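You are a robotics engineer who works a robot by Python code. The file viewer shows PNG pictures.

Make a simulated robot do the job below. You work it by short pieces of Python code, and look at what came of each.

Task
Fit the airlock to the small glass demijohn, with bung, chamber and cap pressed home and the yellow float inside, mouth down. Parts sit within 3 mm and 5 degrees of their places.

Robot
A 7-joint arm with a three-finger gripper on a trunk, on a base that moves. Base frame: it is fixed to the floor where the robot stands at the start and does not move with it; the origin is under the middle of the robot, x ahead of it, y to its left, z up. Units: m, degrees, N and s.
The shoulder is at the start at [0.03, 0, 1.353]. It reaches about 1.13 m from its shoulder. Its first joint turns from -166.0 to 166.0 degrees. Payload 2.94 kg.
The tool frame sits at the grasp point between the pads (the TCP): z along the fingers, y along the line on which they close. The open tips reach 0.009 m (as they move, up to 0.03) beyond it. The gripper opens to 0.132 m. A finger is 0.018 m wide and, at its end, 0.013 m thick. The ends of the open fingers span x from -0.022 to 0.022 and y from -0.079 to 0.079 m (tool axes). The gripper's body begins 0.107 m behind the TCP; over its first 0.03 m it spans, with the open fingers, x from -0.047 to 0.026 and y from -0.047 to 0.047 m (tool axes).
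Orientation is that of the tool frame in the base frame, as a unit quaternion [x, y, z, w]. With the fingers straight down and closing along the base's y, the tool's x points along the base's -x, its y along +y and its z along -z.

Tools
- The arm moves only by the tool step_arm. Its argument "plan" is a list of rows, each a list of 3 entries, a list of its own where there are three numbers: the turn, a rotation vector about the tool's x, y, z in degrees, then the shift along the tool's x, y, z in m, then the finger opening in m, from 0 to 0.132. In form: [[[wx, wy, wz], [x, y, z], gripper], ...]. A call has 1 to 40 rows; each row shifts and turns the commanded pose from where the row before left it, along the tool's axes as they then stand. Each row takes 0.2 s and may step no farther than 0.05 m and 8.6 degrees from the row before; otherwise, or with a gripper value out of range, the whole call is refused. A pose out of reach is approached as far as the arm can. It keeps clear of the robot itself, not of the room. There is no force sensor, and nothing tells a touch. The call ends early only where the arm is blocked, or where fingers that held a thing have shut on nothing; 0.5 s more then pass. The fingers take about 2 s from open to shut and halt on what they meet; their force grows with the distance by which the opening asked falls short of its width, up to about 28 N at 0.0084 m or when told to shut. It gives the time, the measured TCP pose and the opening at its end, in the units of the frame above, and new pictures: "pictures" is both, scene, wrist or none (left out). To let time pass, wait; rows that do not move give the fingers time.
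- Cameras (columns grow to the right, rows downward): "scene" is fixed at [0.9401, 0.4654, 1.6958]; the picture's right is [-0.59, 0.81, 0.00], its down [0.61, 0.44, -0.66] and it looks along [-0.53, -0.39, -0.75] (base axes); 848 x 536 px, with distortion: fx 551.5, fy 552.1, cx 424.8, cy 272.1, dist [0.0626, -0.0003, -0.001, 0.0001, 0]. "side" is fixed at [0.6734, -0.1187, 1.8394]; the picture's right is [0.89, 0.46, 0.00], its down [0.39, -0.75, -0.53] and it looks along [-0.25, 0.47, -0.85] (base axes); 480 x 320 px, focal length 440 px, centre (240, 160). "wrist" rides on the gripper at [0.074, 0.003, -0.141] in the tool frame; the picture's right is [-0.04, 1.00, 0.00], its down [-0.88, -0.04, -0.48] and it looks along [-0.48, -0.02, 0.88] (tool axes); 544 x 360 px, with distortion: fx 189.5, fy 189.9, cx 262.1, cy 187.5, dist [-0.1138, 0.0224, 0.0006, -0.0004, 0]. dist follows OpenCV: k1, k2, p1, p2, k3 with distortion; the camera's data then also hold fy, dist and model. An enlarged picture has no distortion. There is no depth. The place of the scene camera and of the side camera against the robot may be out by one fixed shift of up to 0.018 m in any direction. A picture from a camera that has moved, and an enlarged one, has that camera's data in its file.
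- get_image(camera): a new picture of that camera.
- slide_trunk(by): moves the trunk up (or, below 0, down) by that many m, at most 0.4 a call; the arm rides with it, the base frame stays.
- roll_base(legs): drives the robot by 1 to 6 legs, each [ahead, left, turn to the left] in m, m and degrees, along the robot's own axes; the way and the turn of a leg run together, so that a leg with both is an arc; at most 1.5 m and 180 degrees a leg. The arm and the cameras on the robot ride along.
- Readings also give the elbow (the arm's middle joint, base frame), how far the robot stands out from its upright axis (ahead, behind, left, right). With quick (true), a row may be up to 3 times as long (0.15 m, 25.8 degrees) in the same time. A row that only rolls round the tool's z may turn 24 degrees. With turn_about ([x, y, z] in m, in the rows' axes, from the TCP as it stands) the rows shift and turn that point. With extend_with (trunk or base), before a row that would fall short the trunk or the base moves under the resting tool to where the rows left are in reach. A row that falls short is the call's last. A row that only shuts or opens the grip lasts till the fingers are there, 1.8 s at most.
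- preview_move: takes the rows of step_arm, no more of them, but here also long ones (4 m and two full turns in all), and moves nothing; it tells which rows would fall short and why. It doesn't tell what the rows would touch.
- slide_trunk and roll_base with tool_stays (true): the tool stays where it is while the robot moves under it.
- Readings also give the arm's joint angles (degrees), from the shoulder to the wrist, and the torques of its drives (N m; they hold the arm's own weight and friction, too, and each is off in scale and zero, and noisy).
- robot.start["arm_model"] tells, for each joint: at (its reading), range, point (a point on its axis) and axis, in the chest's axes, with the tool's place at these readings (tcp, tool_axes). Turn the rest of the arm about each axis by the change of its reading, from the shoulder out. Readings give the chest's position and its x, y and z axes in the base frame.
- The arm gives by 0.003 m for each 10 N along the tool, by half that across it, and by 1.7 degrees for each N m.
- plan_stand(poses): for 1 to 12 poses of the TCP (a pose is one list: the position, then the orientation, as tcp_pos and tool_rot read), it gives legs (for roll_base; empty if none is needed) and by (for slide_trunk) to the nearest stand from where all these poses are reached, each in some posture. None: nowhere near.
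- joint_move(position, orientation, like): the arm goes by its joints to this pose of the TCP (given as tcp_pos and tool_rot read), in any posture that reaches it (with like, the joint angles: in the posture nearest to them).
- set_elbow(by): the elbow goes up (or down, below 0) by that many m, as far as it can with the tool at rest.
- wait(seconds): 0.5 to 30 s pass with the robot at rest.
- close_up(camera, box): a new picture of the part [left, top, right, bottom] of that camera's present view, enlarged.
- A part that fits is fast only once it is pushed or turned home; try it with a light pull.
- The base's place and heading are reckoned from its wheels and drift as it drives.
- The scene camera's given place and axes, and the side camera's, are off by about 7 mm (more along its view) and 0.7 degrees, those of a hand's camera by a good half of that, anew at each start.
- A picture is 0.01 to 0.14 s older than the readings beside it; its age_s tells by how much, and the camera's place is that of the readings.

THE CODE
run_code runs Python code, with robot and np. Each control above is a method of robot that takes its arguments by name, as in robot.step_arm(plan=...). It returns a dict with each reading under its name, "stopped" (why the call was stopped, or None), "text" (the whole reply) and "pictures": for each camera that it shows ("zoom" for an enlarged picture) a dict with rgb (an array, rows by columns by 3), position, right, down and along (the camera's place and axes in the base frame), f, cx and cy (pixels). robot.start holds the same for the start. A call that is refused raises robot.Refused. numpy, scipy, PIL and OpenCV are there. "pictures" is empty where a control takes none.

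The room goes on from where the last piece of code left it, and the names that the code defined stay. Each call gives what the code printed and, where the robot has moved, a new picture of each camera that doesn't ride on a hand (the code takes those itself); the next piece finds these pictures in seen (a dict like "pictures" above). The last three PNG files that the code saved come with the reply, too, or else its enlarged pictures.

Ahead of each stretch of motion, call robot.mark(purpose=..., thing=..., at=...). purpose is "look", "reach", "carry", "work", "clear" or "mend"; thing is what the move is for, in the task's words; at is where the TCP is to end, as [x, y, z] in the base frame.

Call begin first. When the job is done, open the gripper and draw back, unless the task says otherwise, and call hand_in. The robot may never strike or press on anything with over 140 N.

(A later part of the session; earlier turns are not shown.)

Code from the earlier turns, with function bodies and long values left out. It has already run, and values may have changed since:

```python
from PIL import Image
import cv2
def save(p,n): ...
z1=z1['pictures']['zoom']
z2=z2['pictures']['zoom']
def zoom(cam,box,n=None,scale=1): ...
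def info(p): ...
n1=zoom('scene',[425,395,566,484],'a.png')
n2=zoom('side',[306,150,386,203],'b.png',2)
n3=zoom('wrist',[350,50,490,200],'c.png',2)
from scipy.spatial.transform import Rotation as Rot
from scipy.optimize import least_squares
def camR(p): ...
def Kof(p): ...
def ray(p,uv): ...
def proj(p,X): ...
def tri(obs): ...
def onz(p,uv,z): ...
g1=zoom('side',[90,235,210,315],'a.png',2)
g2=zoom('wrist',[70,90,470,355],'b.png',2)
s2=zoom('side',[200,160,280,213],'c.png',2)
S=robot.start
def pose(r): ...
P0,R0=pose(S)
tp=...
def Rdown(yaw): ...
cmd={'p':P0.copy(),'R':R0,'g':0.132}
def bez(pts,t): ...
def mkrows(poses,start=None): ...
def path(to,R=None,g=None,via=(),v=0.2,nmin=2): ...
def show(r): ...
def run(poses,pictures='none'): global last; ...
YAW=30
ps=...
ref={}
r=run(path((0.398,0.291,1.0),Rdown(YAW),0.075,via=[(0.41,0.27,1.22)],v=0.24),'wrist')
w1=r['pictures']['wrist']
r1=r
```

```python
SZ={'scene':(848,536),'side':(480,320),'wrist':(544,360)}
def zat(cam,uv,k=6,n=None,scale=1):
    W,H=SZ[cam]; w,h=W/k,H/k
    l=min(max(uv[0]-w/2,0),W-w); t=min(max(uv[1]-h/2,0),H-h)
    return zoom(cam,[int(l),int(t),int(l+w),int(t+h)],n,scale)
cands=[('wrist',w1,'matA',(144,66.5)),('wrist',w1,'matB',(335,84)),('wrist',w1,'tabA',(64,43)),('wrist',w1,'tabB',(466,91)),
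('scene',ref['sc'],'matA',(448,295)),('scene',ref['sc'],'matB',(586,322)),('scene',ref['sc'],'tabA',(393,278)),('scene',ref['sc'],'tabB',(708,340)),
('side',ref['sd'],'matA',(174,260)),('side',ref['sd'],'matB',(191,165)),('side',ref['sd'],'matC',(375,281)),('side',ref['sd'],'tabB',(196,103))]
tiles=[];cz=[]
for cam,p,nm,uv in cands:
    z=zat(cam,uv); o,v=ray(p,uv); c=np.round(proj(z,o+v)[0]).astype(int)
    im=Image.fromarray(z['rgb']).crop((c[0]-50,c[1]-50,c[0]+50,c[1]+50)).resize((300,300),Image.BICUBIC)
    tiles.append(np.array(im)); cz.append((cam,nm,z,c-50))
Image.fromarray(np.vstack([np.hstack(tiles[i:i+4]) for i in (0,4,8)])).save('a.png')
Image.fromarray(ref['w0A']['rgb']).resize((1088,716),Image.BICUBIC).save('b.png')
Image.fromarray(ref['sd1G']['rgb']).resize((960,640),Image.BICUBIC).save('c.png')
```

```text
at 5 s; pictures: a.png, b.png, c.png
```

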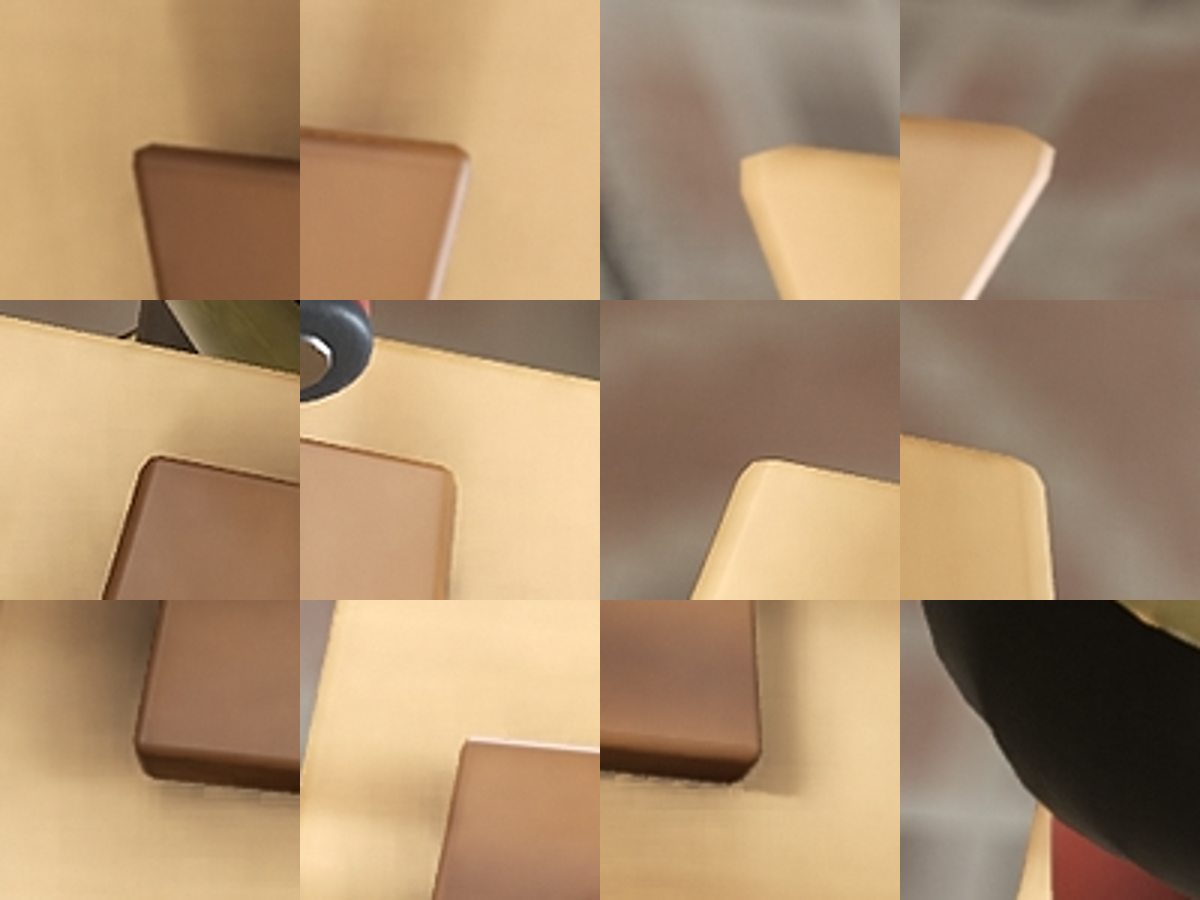

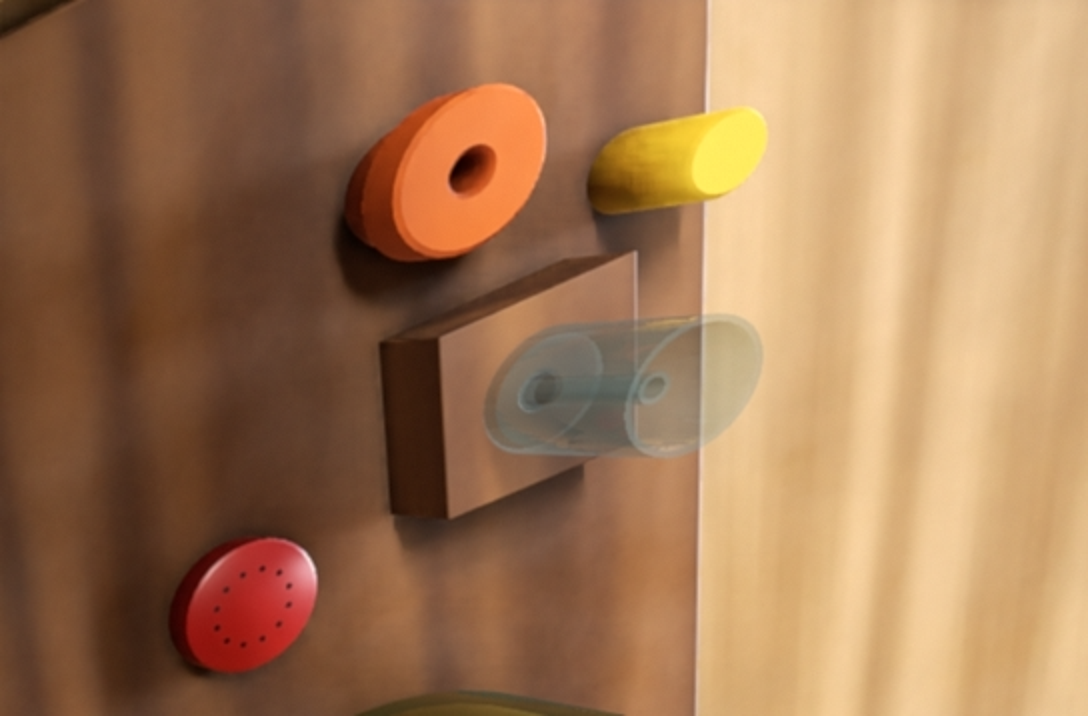

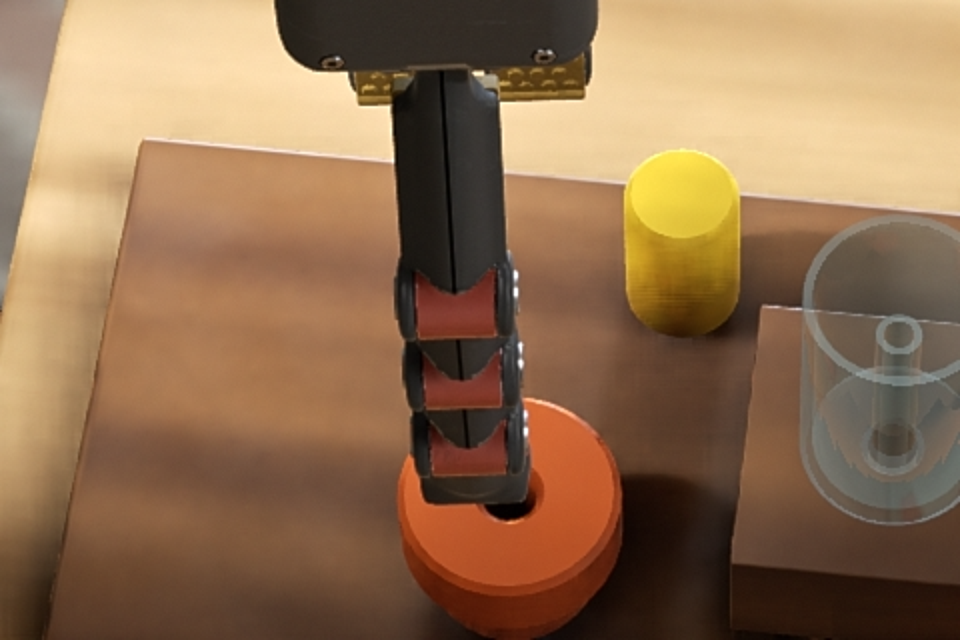

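```python
POSE={'0':pose(S),'1':pose(r1)}
OBS=[]  # (point name, pic, cam, posekey, uv, sigma)
def add(p,cam,pk,sc,d,sig=1.0):
    for k,uv in d.items(): OBS.append((k,p,cam,pk,(np.array(uv,float)+.5)/sc-.5,sig))
add(z1,'scene',None,1,{'bung':(448,120),'float':(671,232),'cham':(516.5,244),'tube':(508,269),'cap':(173.5,417.5),'blk1':(400,247),'blk2':(595,288),'blk3':(576,461),'blk4':(370,415),'blk4b':(360,462),'blk3b':(560,508)})
add(s2,'side',None,2,{'bung':(269,407),'float':(442,110),'cham':(661,217),'tube':(659,250),'blk1':(491,479),'blk2':(522,221),'blk3':(811,247),'blk4':(790,507),'blk4b':(782,572),'blk1b':(491,545)})
add(z2,'side',None,1,{'cap':(299,256)})
add(ref['w0A'],'wrist','0',2,{'bung':(472,170),'float':(729,151),'cham':(694,385),'tube':(652,388),'cap':(253,607),'blk1':(440,337),'blk2':(636,251),'blk4':(448,519),'blk4b':(391,514),'blk1b':(380,342)})
add(ref['w1A'],'wrist','1',2,{'bung':(480,251),'blk1':(411,500),'blk2':(766,530),'blk2b':(745,456)},1.5)
add(ref['w1B'],'wrist','1',2,{'cham':(626,532),'tube':(621,468),'blk1':(456,139),'blk2':(812,170),'blk3':(760,455),'blk4':(435,430)},1.5)
add(n1,'scene',None,1,{'neck':(431,227)},2); add(n2,'side',None,2,{'neck':(505,328)},2); add(n3,'wrist','0',2,{'neck':(655,601)},2)
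pk=[(138,148),(467,150),(748,152),(1058,138),(153,458),(454,472),(755,462),(1036,466),(138,750),(465,742)]
for i,uv in enumerate(pk):
    cam,nm,z,o=cz[i]; u=(np.array(uv)-[300*(i%4),300*(i//4)]+.5)/3-.5+o
    OBS.append((nm,z,cam,'1' if cam=='wrist' else None,u,3 if nm[0]=='m' else 6))
add(n3,'wrist','0',2,{'matA':(139,87)},1.5)
# finger tip corners: (posekey, gap, x, side)
FOBS=[]
def addf(p,cam,pk,gap,sc,l,sig=2.0):
    for x,s,uv in l: FOBS.append((p,cam,pk,gap,x,s,(np.array(uv,float)+.5)/sc-.5,sig))
addf(g2,'wrist','0',.1321,2,[(.022,1,(716,184)),(.004,1,(708,232)),(-.004,1,(703,254)),(-.022,1,(698,295)),(.009,-1,(340,236)),(-.009,-1,(349,277))],1)
addf(ref['w1A'],'wrist','1',.0753,2,[(.022,1,(889,222)),(.004,1,(881,390)),(-.004,1,(875,457)),(-.022,1,(868,605)),(.009,-1,(162,375)),(-.009,-1,(186,527))],2)
addf(ref['sc1G'],'scene','1',.0753,1.5,[(-.022,1,(785,698)),(-.004,1,(780,622)),(.004,1,(778,578)),(.022,1,(772,502)),(-.009,-1,(346,599))],3)
addf(g1,'side','0',.1321,2,[(-.022,1,(678,549))],2)
def corr(p,cam,pk,C):
    q=dict(p); M=camR(p); c=C[cam]
    pos=np.array(p['position'])+M@c[:3]; M=M@Rot.from_rotvec(c[3:]).as_matrix()
    if cam=='wrist' and ('P',pk) in C:
        d=C[('P',pk)]; D=Rot.from_rotvec(d[3:]).as_matrix(); t=POSE[pk][0]
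        pos=t+d[:3]+D@(pos-t); M=D@M
    q.update(position=pos,right=M[:,0],down=M[:,1],along=M[:,2]); return q
def tpose(pk,C):
    t,R=POSE[pk]; d=C.get(('P',pk),np.zeros(6)); return t+d[:3],Rot.from_rotvec(d[3:])*R
def BA(verbose=True):
    names=sorted({o[0] for o in OBS if sum(q[0]==o[0] for q in OBS)>1})
    V={'scene':np.zeros(6),'side':np.zeros(6),'wrist':np.zeros(6),'e':np.zeros(2),'shift':np.zeros(3)}
    for k in POSE: V[('P',k)]=np.zeros(6)
    for k in {f[2] for f in FOBS}: V[('Z',k)]=np.array([0.02])
    for n in names: V[n]=tri([(o[1],o[4]) for o in OBS if o[0]==n])[0]
    keys=list(V); ix=np.cumsum([0]+[len(V[k]) for k in keys])
    un=lambda x:{k:x[a:b] for k,a,b in zip(keys,ix[:-1],ix[1:])}
    def res(x,pr=False):
        C=un(x); out=[]; cache={}
        def cp(p,cam,pk):
            if id(p) not in cache:
                q=corr(p,cam,pk,C); cache[id(p)]=(q,np.array([q['right'],q['down'],q['along']]))
            return cache[id(p)]
        def pj(c,X):
            q,M=c
            if 'dist' in q: return proj(q,X)[0]
            v=M@(X-q['position']); return np.array([q['cx']+q['f']*v[0]/v[2],q['cy']+q['f']*v[1]/v[2]])
        for n,p,cam,pk,uv,s in OBS:
            if n in names:
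                e=(pj(cp(p,cam,pk),C[n])-uv)/s; out+=list(e)
                if pr and np.abs(e).max()>1.8: print('  res',n,cam,pk,e*s)
        for p,cam,pk,gap,xx,sd,uv,s in FOBS:
            t,R=tpose(pk,C); mid={.022:.013,.004:.013,-.004:-.013,-.022:-.013}.get(xx,0)
            X=t+R.apply([xx+np.sign(xx-mid)*C['e'][1],sd*(gap/2+C['e'][0]),C[('Z',pk)][0]])
            e=(pj(cp(p,cam,pk),X)-uv)/s; out+=list(e)
            if pr and np.abs(e).max()>1.8: print('  fres',cam,pk,xx,sd,e*s)
        for cam,p in (('scene',z1),('side',z2)):
            out+=list((C[cam][:3]-camR(p).T@C['shift'])/0.006)+list(C[cam][3:]/np.radians(.5))
        out+=list(C['shift']/0.01)
        out+=list(C['wrist'][:3]/0.003)+list(C['wrist'][3:]/np.radians(.3))+list(C['e']/0.001)
        for k in POSE: out+=list(C[('P',k)][:3]/0.0005)+list(C[('P',k)][3:]/np.radians(.15))
        out.append((C[('Z','0')][0]-0.009)/0.001)
        for grp in (['blk1','blk2','blk3','blk4'],['blk1b','blk4b','matA','matB'],['tabA','tabB']):
            zz=np.array([C[g][2] for g in grp]); out+=list((zz-zz.mean())/0.0007)
        out+=list((C['cham']-C['tube'])[:2]/0.0005)
        return np.array(out)
    s=least_squares(res,np.concatenate([V[k] for k in keys]),x_scale=0.001,loss='soft_l1',f_scale=2)
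    C=un(s.x); sd=un(np.sqrt(np.diag(np.linalg.inv(s.jac.T@s.jac))))
    if verbose:
        res(s.x,True); print('cost',s.cost,len(s.fun)-len(s.x))
        for k in keys: print(k,C[k],'+-',np.round(sd[k]*1000,1))
    return C
C=BA()
```

```text
fres wrist 0 0.009 -1 [3.794  0.7092]
  fres wrist 0 -0.009 -1 [4.7206 1.1836]
cost 26.26569762146498 107
scene [-0.0041  0.0009  0.0127 -0.0004 -0.0026 -0.0012] +- [3.  3.9 3.4 4.3 3.4 3.2]
side [-0.0044  0.0099 -0.0003  0.0029 -0.0072  0.0001] +- [2.  2.5 3.3 2.4 2.  3.6]
wrist [-0.     -0.0009  0.0023  0.0027  0.0005  0.0025] +- [0.5 0.8 1.2 3.2 2.7 2.2]
e [ 0.0003 -0.    ] +- [0.3 0.2]
shift [-0.0016 -0.0074 -0.0064] +- [4.4 4.4 5. ]
('P', '0') [-0.      0.0001  0.      0.0005 -0.0013 -0.0002] +- [0.5 0.5 0.5 2.1 2.3 2.1]
('P', '1') [ 0.     -0.0001  0.     -0.0002  0.0009 -0.0006] +- [0.5 0.5 0.5 2.3 2.5 2.3]
('Z', '1') [0.0252] +- [1.2]
('Z', '0') [0.0087] +- [1.]
blk1 [0.4462 0.2946 0.8928] +- [0.7 0.7 1.5]
blk1b [0.446  0.2946 0.8632] +- [0.8 0.9 1.7]
blk2 [0.4243 0.3497 0.893 ] +- [0.7 0.7 1.5]
blk3 [0.4793 0.372  0.8926] +- [0.8 0.8 1.5]
blk4 [0.5017 0.3163 0.8927] +- [0.8 0.8 1.5]
blk4b [0.5013 0.3164 0.8633] +- [0.8 0.8 1.6]
bung [0.401  0.285  0.8995] +- [0.7 0.7 1.5]
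cap [0.5291 0.266  0.8773] +- [0.9 0.8 1.7]
cham [0.4631 0.3331 0.9529] +- [0.7 0.7 1.4]
float [0.3997 0.3606 0.9031] +- [0.8 0.8 1.6]
matA [0.3734 0.0999 0.8629] +- [1.1 1.  1.7]
matB [0.2785 0.3396 0.863 ] +- [1.1 1.  1.7]
neck [0.6552 0.3545 1.0775] +- [1.2 1.2 2. ]
tabA [ 0.3935 -0.0191  0.8488] +- [1.7 2.4 2.6]
tabB [0.1771 0.5272 0.8488] +- [2.2 2.2 2.6]
tube [0.463  0.3329 0.9389] +- [0.7 0.7 1.4]
at 5 s; pictures: none, as the robot has not moved
```

```python
def circ(c,r,ax=(0,0,1),n=90):
    ax=np.array(ax,float); ax/=np.linalg.norm(ax); u=np.cross(ax,[0,1,0]); u/=np.linalg.norm(u); v=np.cross(ax,u)
    t=np.linspace(0,2*np.pi,n,endpoint=False); return np.array(c)+r*(np.outer(np.cos(t),u)+np.outer(np.sin(t),v))
def overlay(p,cam,pk,curves,size=560,margin=1.25):
    q=corr(p,cam,pk,C); U=[proj(q,c) for c in curves]; A=np.vstack(U)
    c=(A.min(0)+A.max(0))/2; h=int((A.max(0)-A.min(0)).max()/2*margin); l,t=int(c[0]-h),int(c[1]-h)
    im=np.array(Image.fromarray(p['rgb']).crop((l,t,l+2*h,t+2*h)).resize((size,size),Image.BICUBIC)); s=size/(2*h)
    cols=[(0,255,255),(255,255,255),(0,255,0),(255,0,255),(0,0,255),(255,255,0)]
    for i,u in enumerate(U):
        for a in u:
            b=((a-[l,t]+.5)*s-.5); cv2.circle(im,(int(round(b[0])),int(round(b[1]))),1,cols[i%6],-1)
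    return im
def mont(ims,n='a.png',cols=2):
    while len(ims)%cols: ims=ims+[np.zeros_like(ims[0])]
    Image.fromarray(np.vstack([np.hstack(ims[i:i+cols]) for i in range(0,len(ims),cols)])).save(n)
Z=np.array([0,0,1.])
def bungc(b,ax=Z): return [circ(b,.007,ax,30),circ(b-ax*.0015,.0225,ax,60),circ(b-ax*.016,.0225,ax,60),circ(b-ax*.036,.0165,ax,60)]
b=C['bung']
mont([overlay(p,c,k,bungc(b)) for p,c,k in [(z1,'scene',None),(s2,'side',None),(ref['w0A'],'wrist','0'),(ref['w1A'],'wrist','1')]])
nk=C['neck']
mont([overlay(p,c,k,[circ(nk,.021,Z,50),circ(nk,.0275,Z,50)]) for p,c,k in [(n1,'scene',None),(n2,'side',None),(ref['w0N'],'wrist','0')]],'b.png')
```

```text
at 5 s; pictures: a.png, b.png
```

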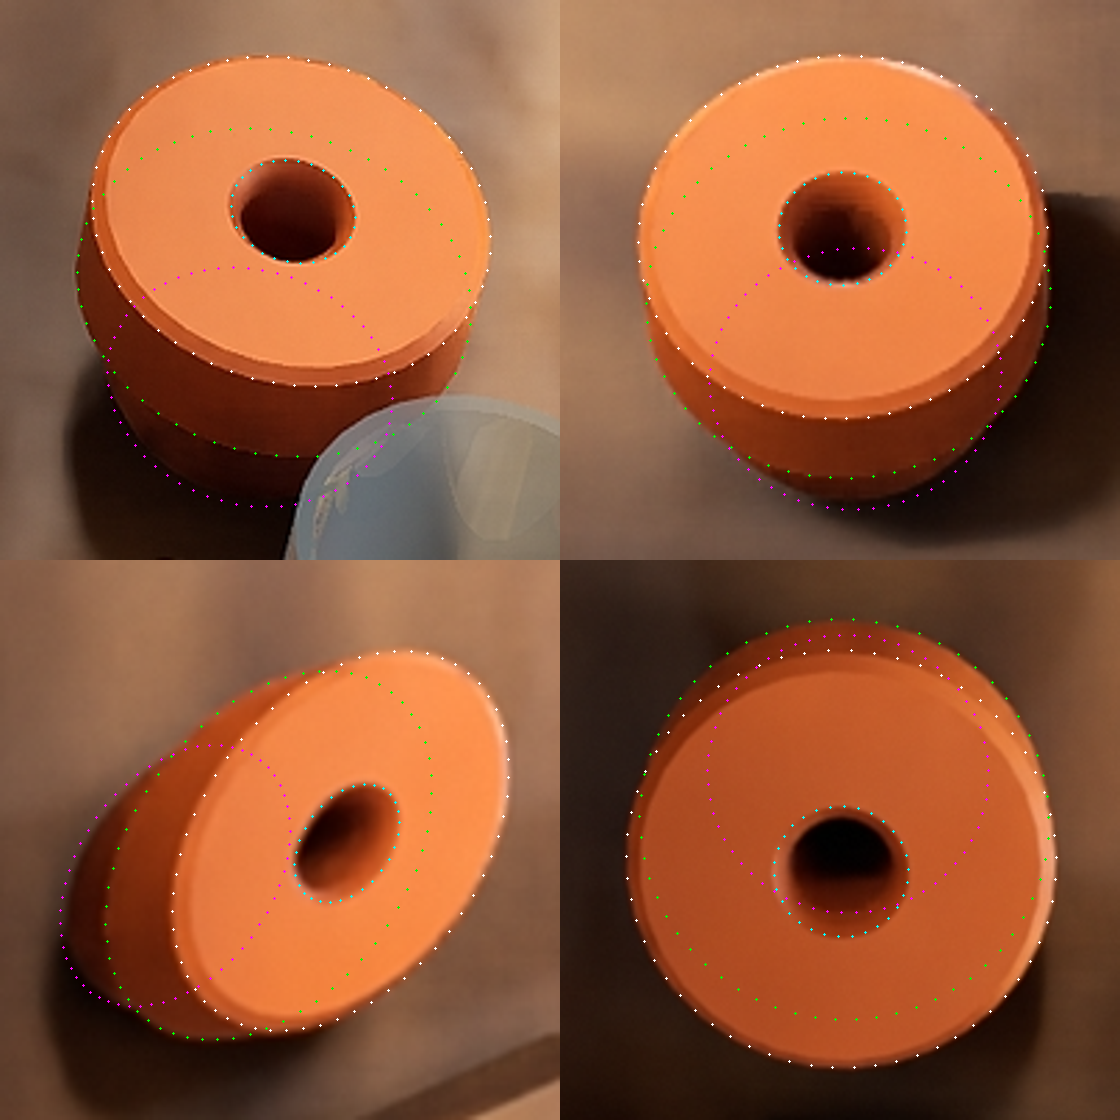

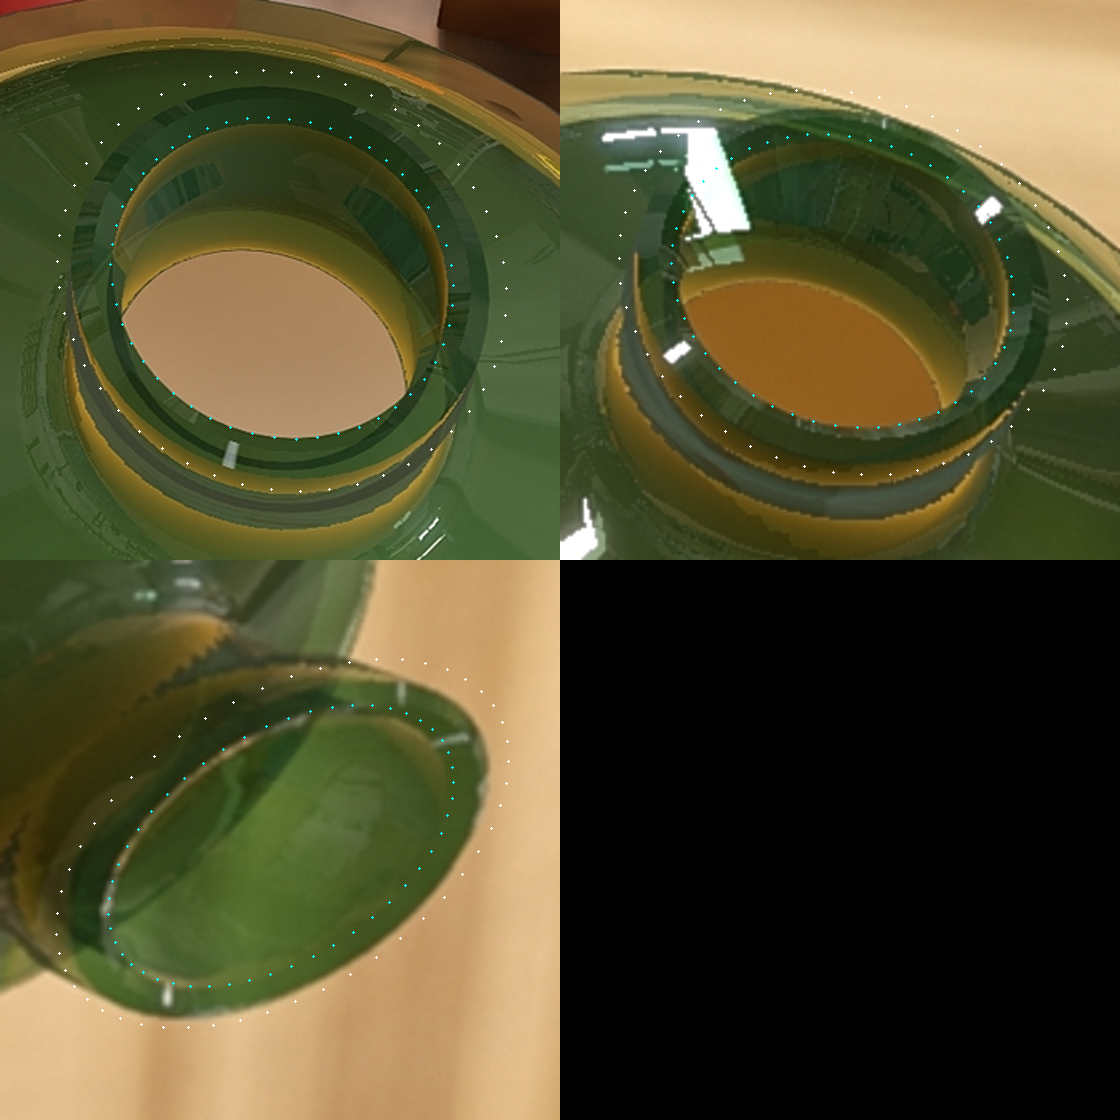

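```python
def sync(): cmd['p']=pose(last)[0].copy()
sync()
tgt=np.array([C['bung'][0],C['bung'][1],0.915])
robot.mark(purpose='reach',thing='bung',at=list(tgt))
r=run(path(tgt,via=[tgt+[0,0,0.045]],g=0.062,v=0.12))
def toolpts(r,pts):
    t,R=pose(r); return t+R.apply(pts)
POSE['2']=pose(r)
ref['w2']=zoom('wrist',[205,145,325,225]); ref['sc2']=zoom('scene',[460,295,601,384]); ref['sd2']=zoom('side',[185,165,265,218])
mont([overlay(p,c,k,bungc(b),margin=1.9) for p,c,k in [(ref['w2'],'wrist','2'),(ref['sc2'],'scene',None),(ref['sd2'],'side',None)]])
Image.fromarray(ref['w2']['rgb']).resize((1088,716),Image.BICUBIC).save('b.png')
```

```text
t 6.2 stopped None tcp [0.4015 0.2845 0.9151] err mm [ 0.5 -0.5  0.1] rot err [-0.11 -0.03  0.27] gap 0.0625
   q [-37.4, 24.7, 49.7, 91.3, -0.7, 14.1, 7.8] tau [1.21, -20.4, -16.73, -3.51, -0.11, -0.13, -0.05] chest [0.0053, 0.0056, 1.3516]
at 6 s; pictures: scene, side, a.png, b.png
```

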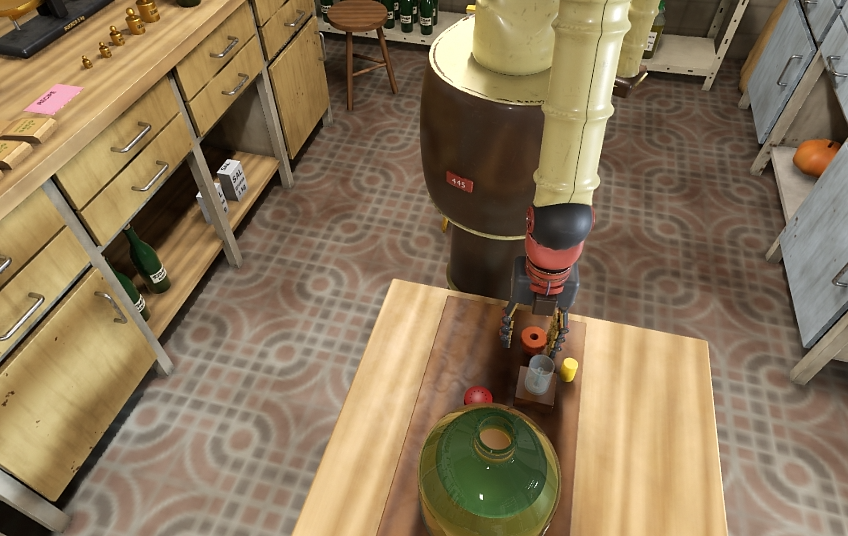

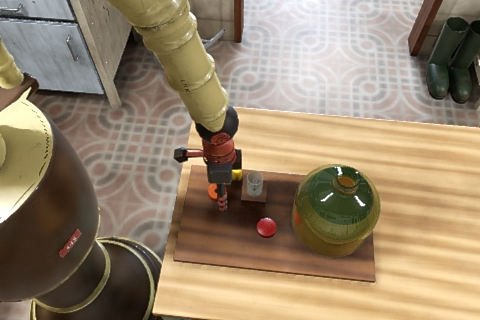

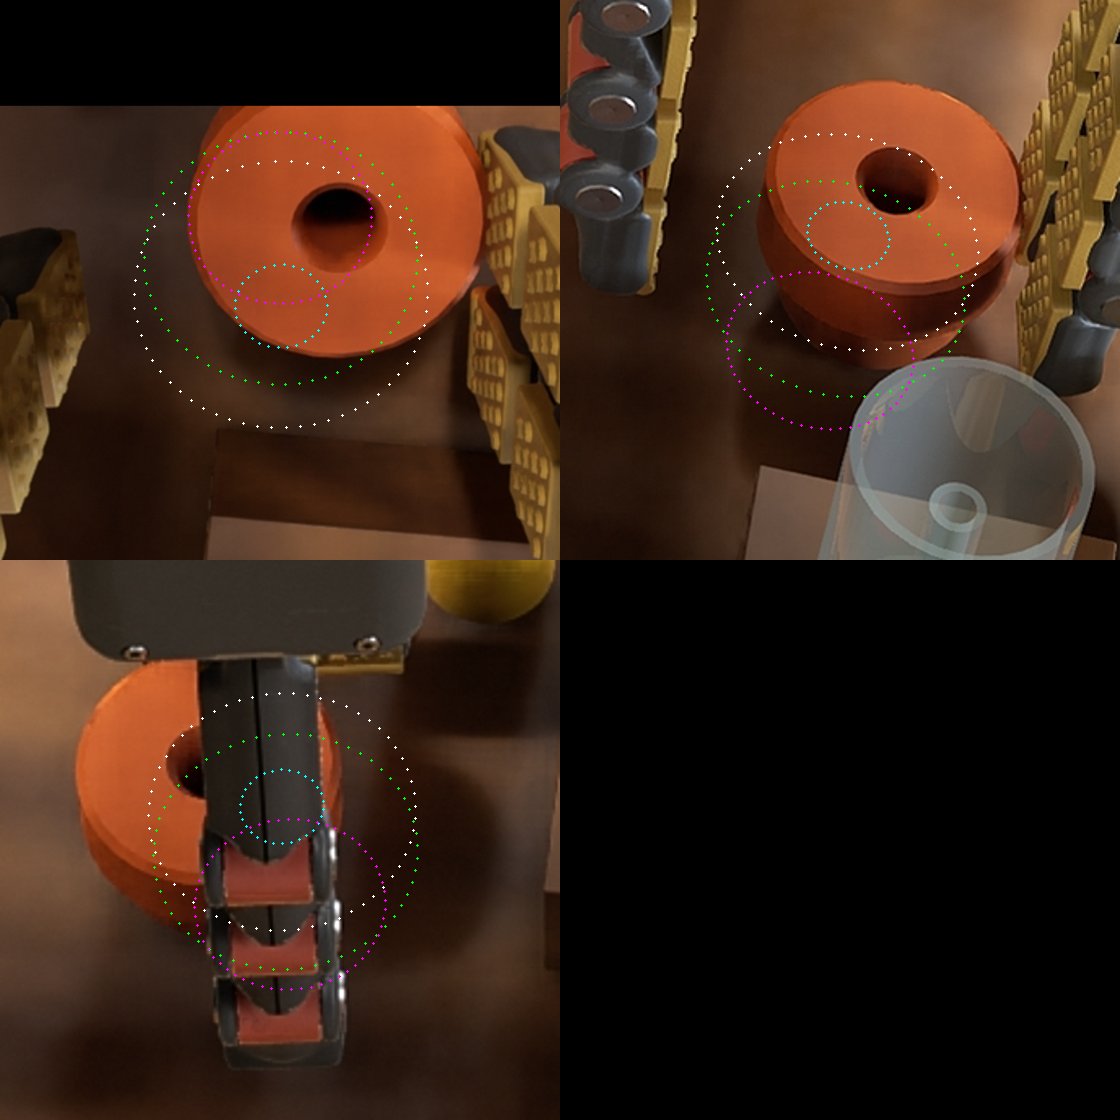

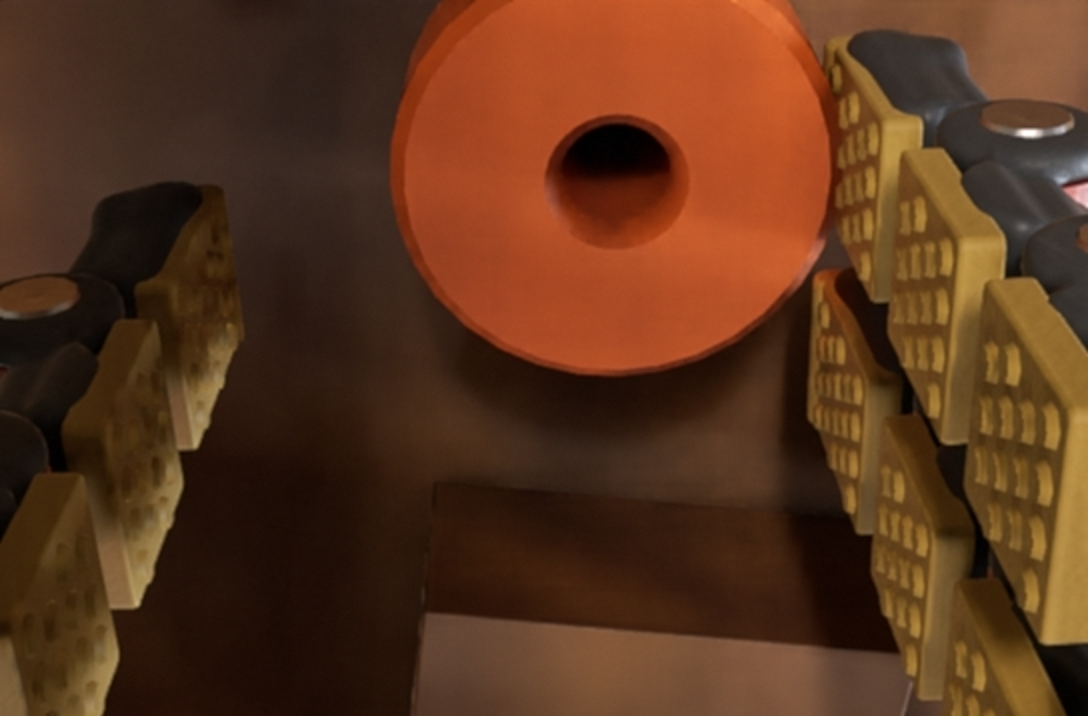

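```python
r2=r
ref['w2b']=zoom('wrist',[205,125,325,205],'b.png',2); ref['sc2b']=zoom('scene',[460,318,601,407],'c.png',1.5)
q=corr(ref['w2'],'wrist','2',C)
b2=onz(q,(617/2,181/2),C['bung'][2]); print(b2,b2-b, pose(r)[1].inv().apply(b2-pose(r)[0]))
print(proj(q,[C['blk1'],C['blk1b']])*2)
mont([overlay(p,c,k,bungc(b2),margin=1.5) for p,c,k in [(ref['w2b'],'wrist','2'),(ref['sc2b'],'scene',None),(ref['sd2'],'side',None)]])
print(proj(corr(ref['sc2b'],'scene',None,C),[C['float'],C['tube'],C['cap']])*1.5)
```

```text
[0.3855 0.2867 0.8995] [-0.0155  0.0017  0.    ] [0.0127 0.01   0.0156]
[[421.1583 615.4087]
 [433.6349 481.9381]]
[[999.4313 409.4122]
 [727.5272 471.0891]
 [166.3305 719.7762]]
at 6 s; pictures: b.png, c.png, a.png
```

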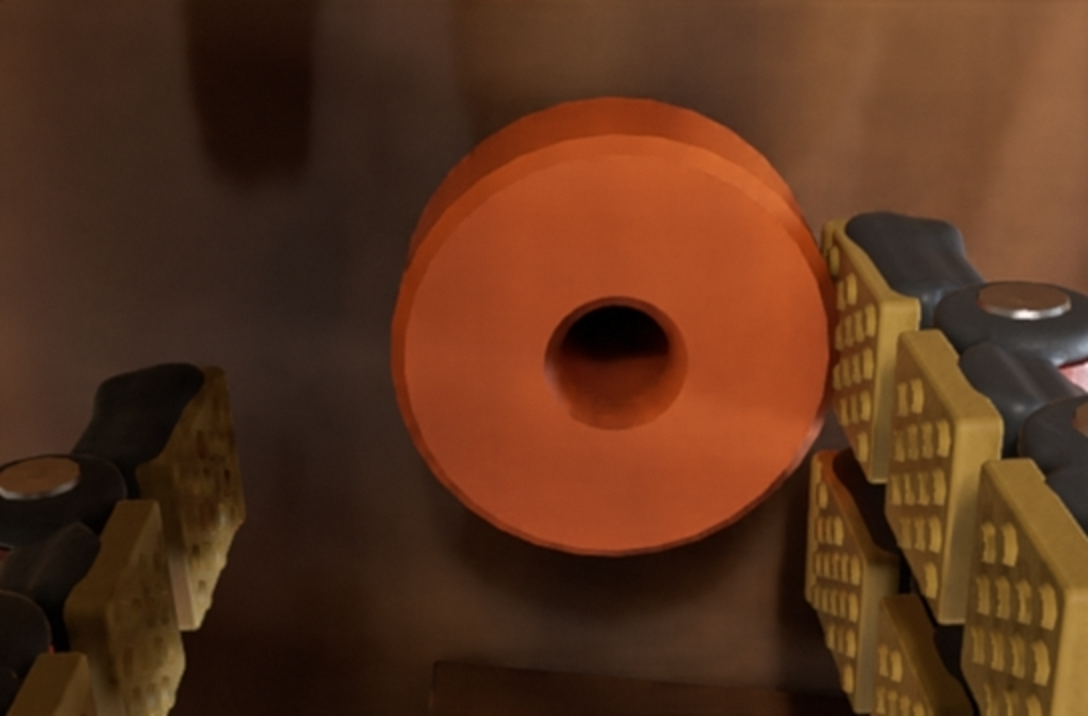

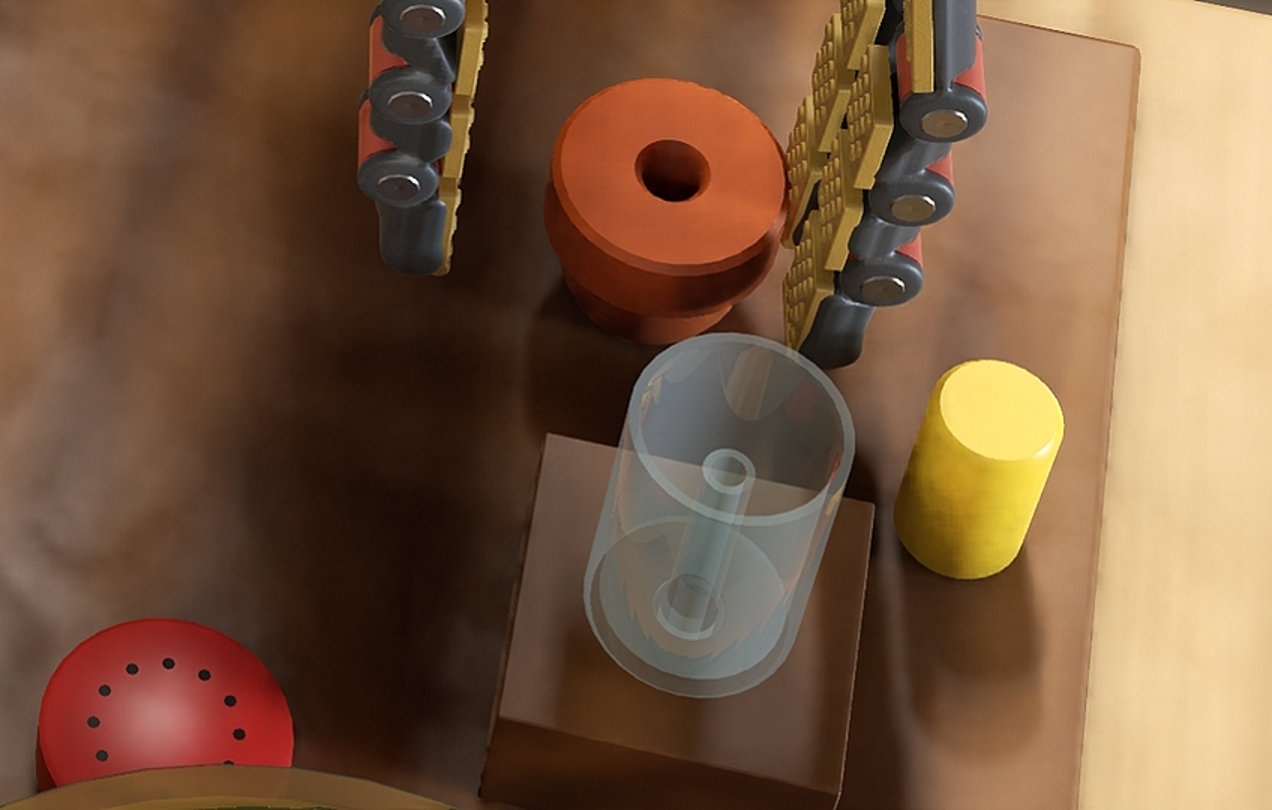

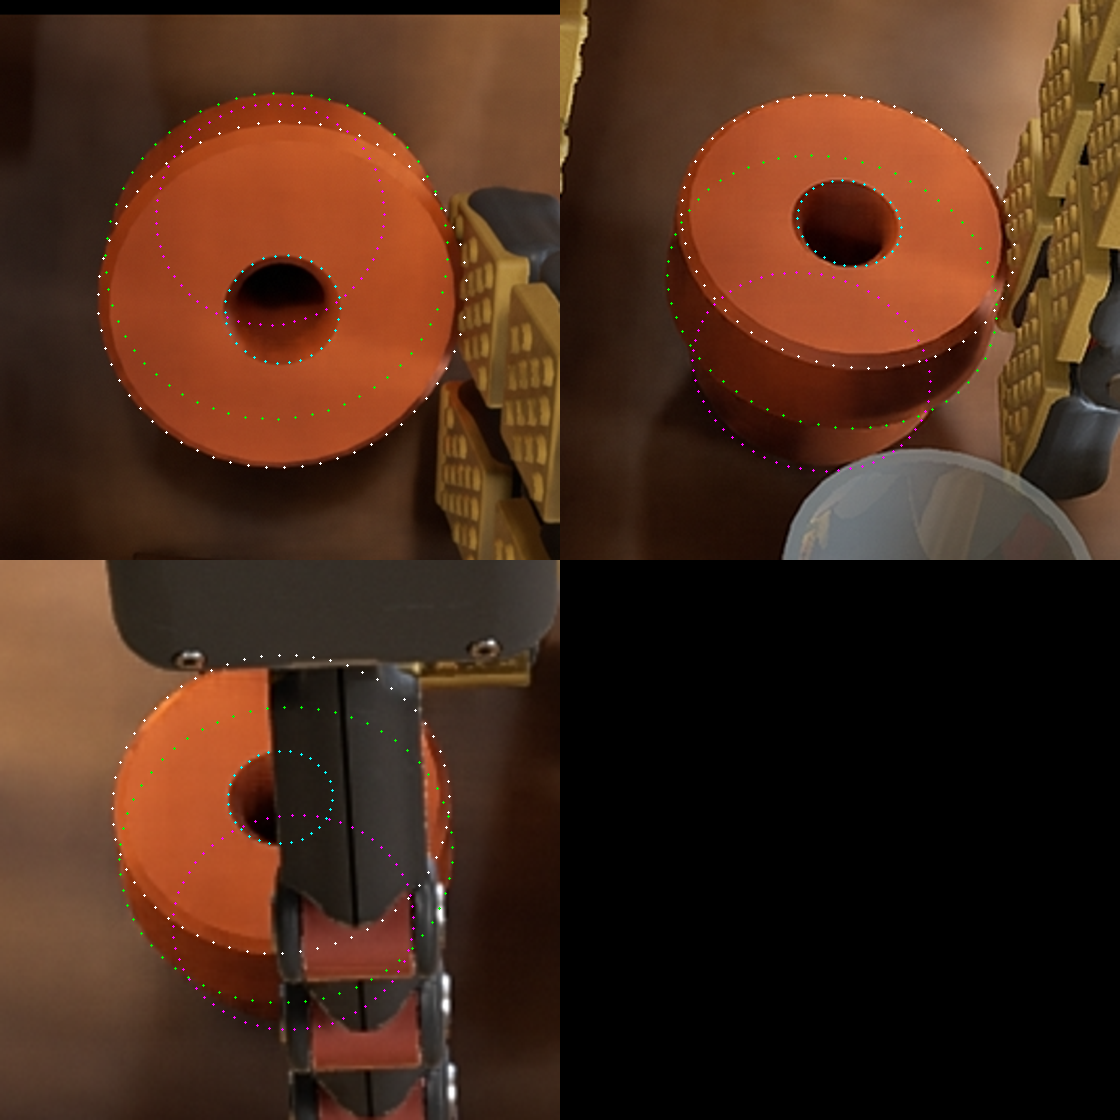

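```python
sync()
tgt=np.array([0.3857,0.2864,0.915])
robot.mark(purpose='reach',thing='bung',at=list(tgt))
r=run(path(tgt,v=0.04))
def hole_centre(p):
    a=p['rgb'].astype(int); m=((a[...,0]>110)&(a[...,0]>1.75*a[...,1])&(a[...,0]>2.7*a[...,2])).astype(np.uint8)
    cs,_=cv2.findContours(m,cv2.RETR_EXTERNAL,cv2.CHAIN_APPROX_NONE); c=max(cs,key=cv2.contourArea); return cv2.fitEllipse(c)[0]
zz=zoom('wrist',[205,140,325,220]); e=onz(corr(zz,'wrist','x',C),hole_centre(zz),0.891); print(e, e-pose(r)[0])
if np.linalg.norm((e-pose(r)[0])[:2])<0.0035:
    sync(); r=run([(cmd['p'],cmd['R'],0.0)])
POSE['3']=pose(r); r3=r
ref['w3']=zoom('wrist',[205,140,325,220],'b.png',2); ref['sc3']=zoom('scene',[460,295,601,384],'c.png',1.5); ref['sd3']=zoom('side',[180,165,260,218])
b3=np.r_[pose(r)[0][:2],0.8995]
mont([overlay(p,c,k,bungc(b3),margin=1.5) for p,c,k in [(ref['w3'],'wrist','3'),(ref['sc3'],'scene',None),(ref['sd3'],'side',None)]])
```

```text
t 7.1 stopped None tcp [0.3874 0.2866 0.9146] err mm [ 1.7  0.2 -0.4] rot err [-0.22 -0.06  0.27] gap 0.062
   q [-38.8, 23.8, 50.3, 92.6, -1.1, 13.1, 9.7] tau [0.5, -20.15, -16.58, -2.87, 0.1, -0.12, -0.05] chest [0.0051, 0.0056, 1.3515]
[0.3825 0.2871 0.891 ] [-0.0049  0.0005 -0.0236]
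at 7 s; pictures: scene, side, b.png, c.png, a.png
```

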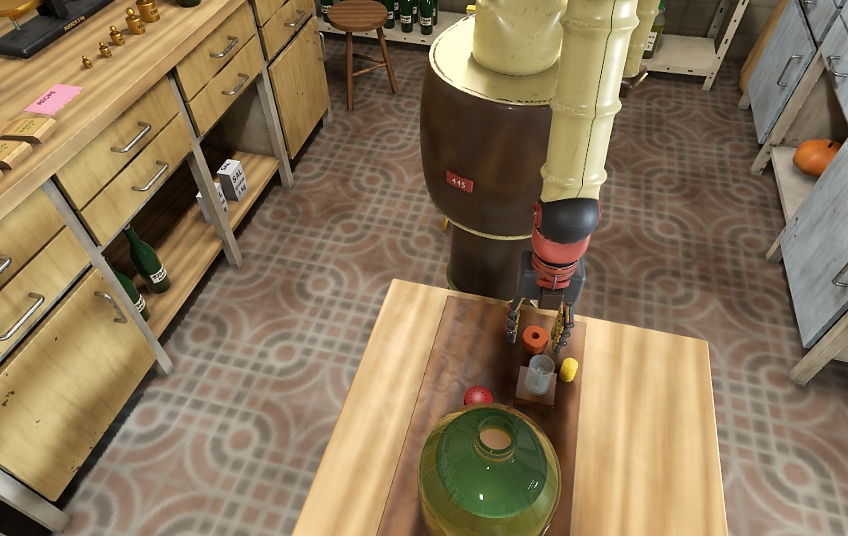

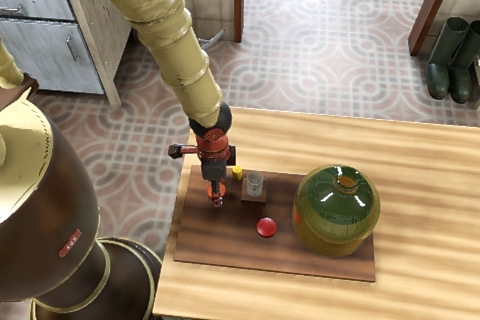

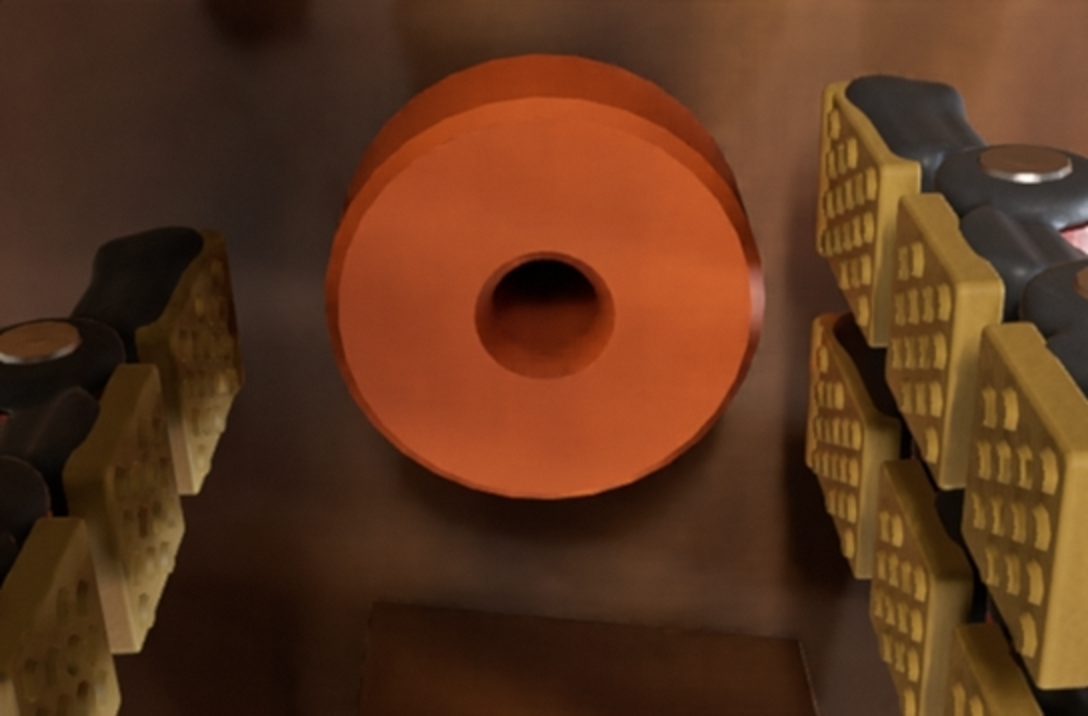

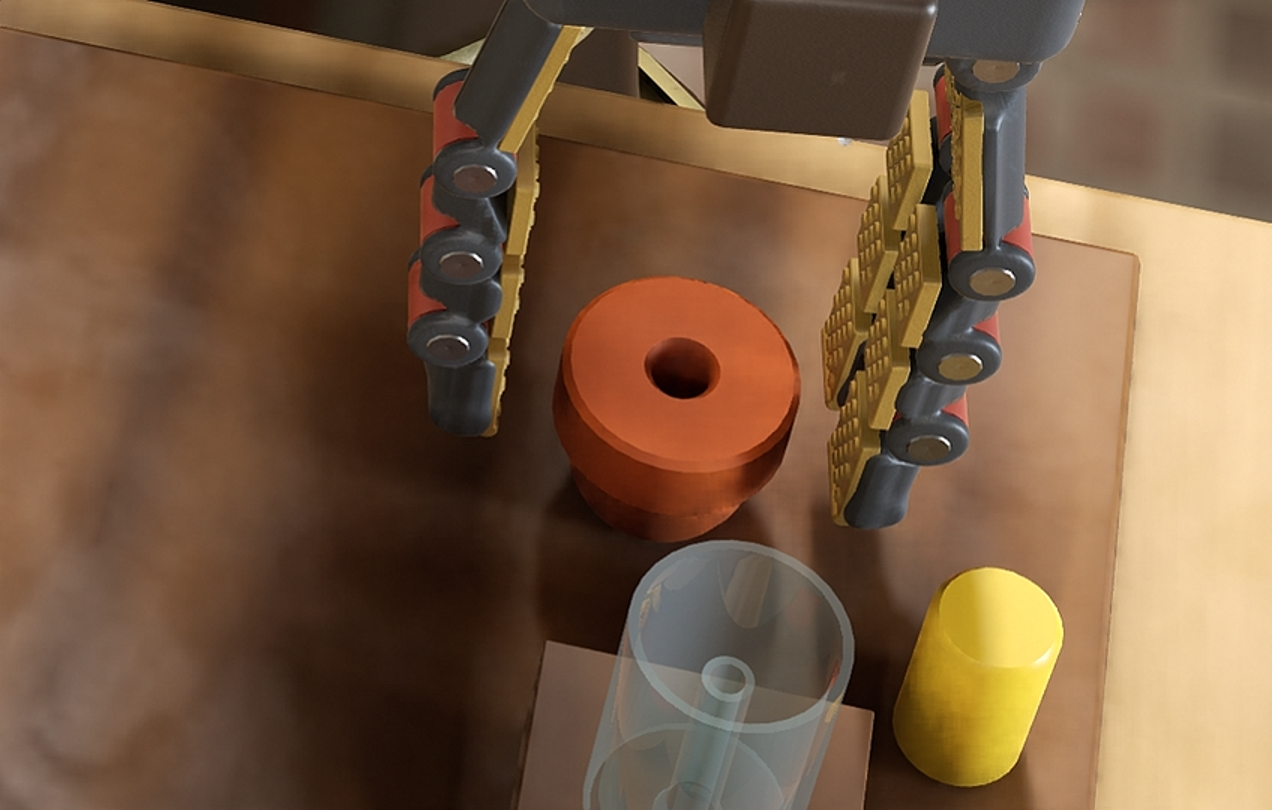

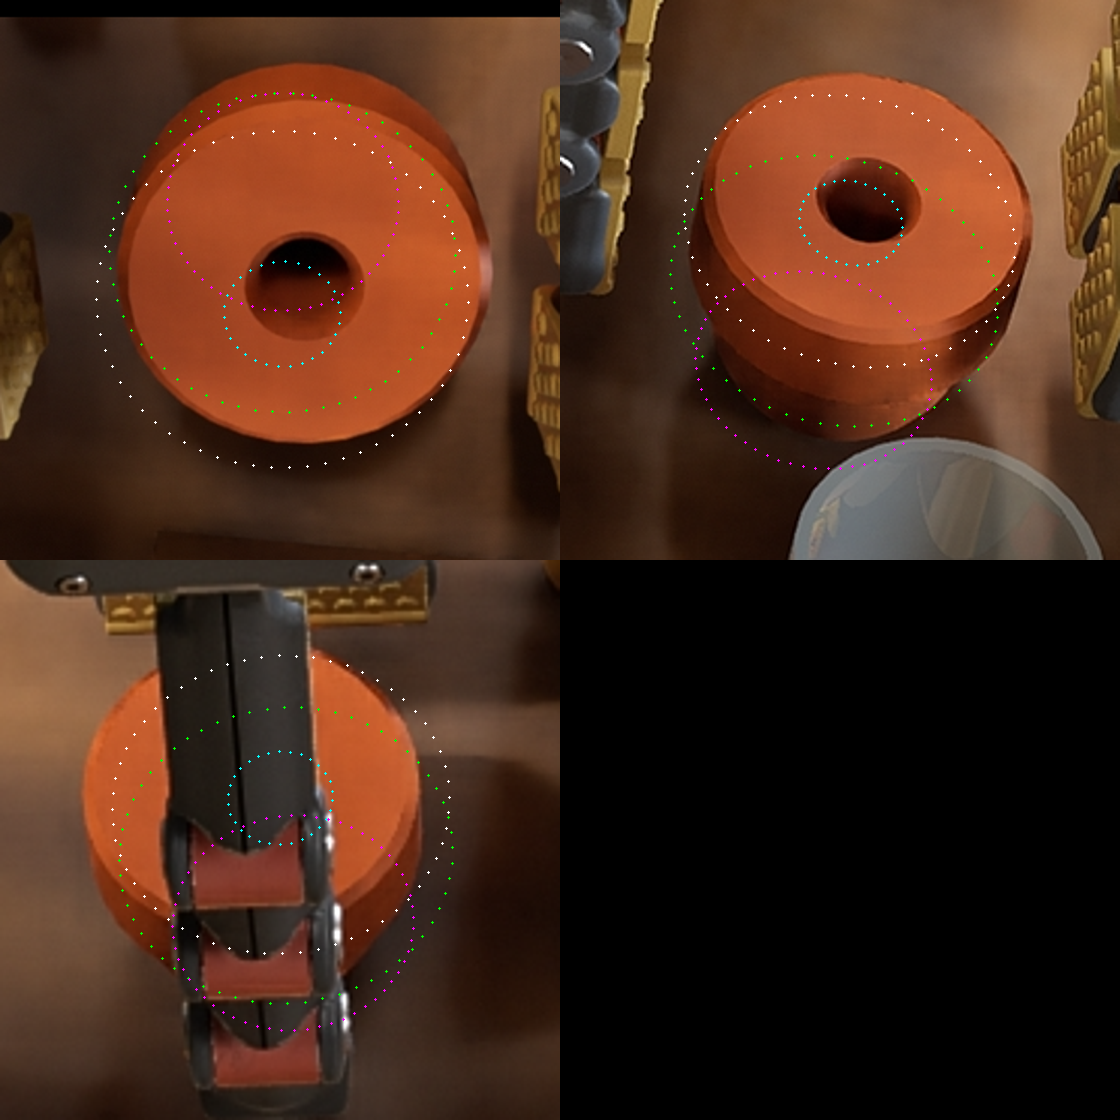

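```python
sync()
tgt=np.array([0.3827,0.2870,0.915])
robot.mark(purpose='reach',thing='bung',at=list(tgt))
r=run(path(tgt,v=0.04)+[(tgt,cmd['R'],0.0)])
POSE['3']=pose(r); r3=r
ref['w3']=zoom('wrist',[205,140,325,220],'b.png',2); ref['sc3']=zoom('scene',[460,295,601,384],'c.png',1.5); ref['sd3']=zoom('side',[180,165,260,218])
b3=np.r_[pose(r)[0][:2],0.8995]
mont([overlay(p,c,k,bungc(b3),margin=1.5) for p,c,k in [(ref['w3'],'wrist','3'),(ref['sc3'],'scene',None),(ref['sd3'],'side',None)]])
```

```text
t 9.2 stopped None tcp [0.3834 0.2876 0.9161] err mm [0.7 0.6 1.1] rot err [0.08 0.14 0.02] gap 0.0424
   q [-39.0, 23.4, 50.4, 93.1, 0.6, 12.7, 8.4] tau [0.34, -20.83, -16.71, -2.45, 0.1, -0.17, 0.02] chest [0.0054, 0.0056, 1.3515]
at 9 s; pictures: scene, side, b.png, c.png, a.png
```

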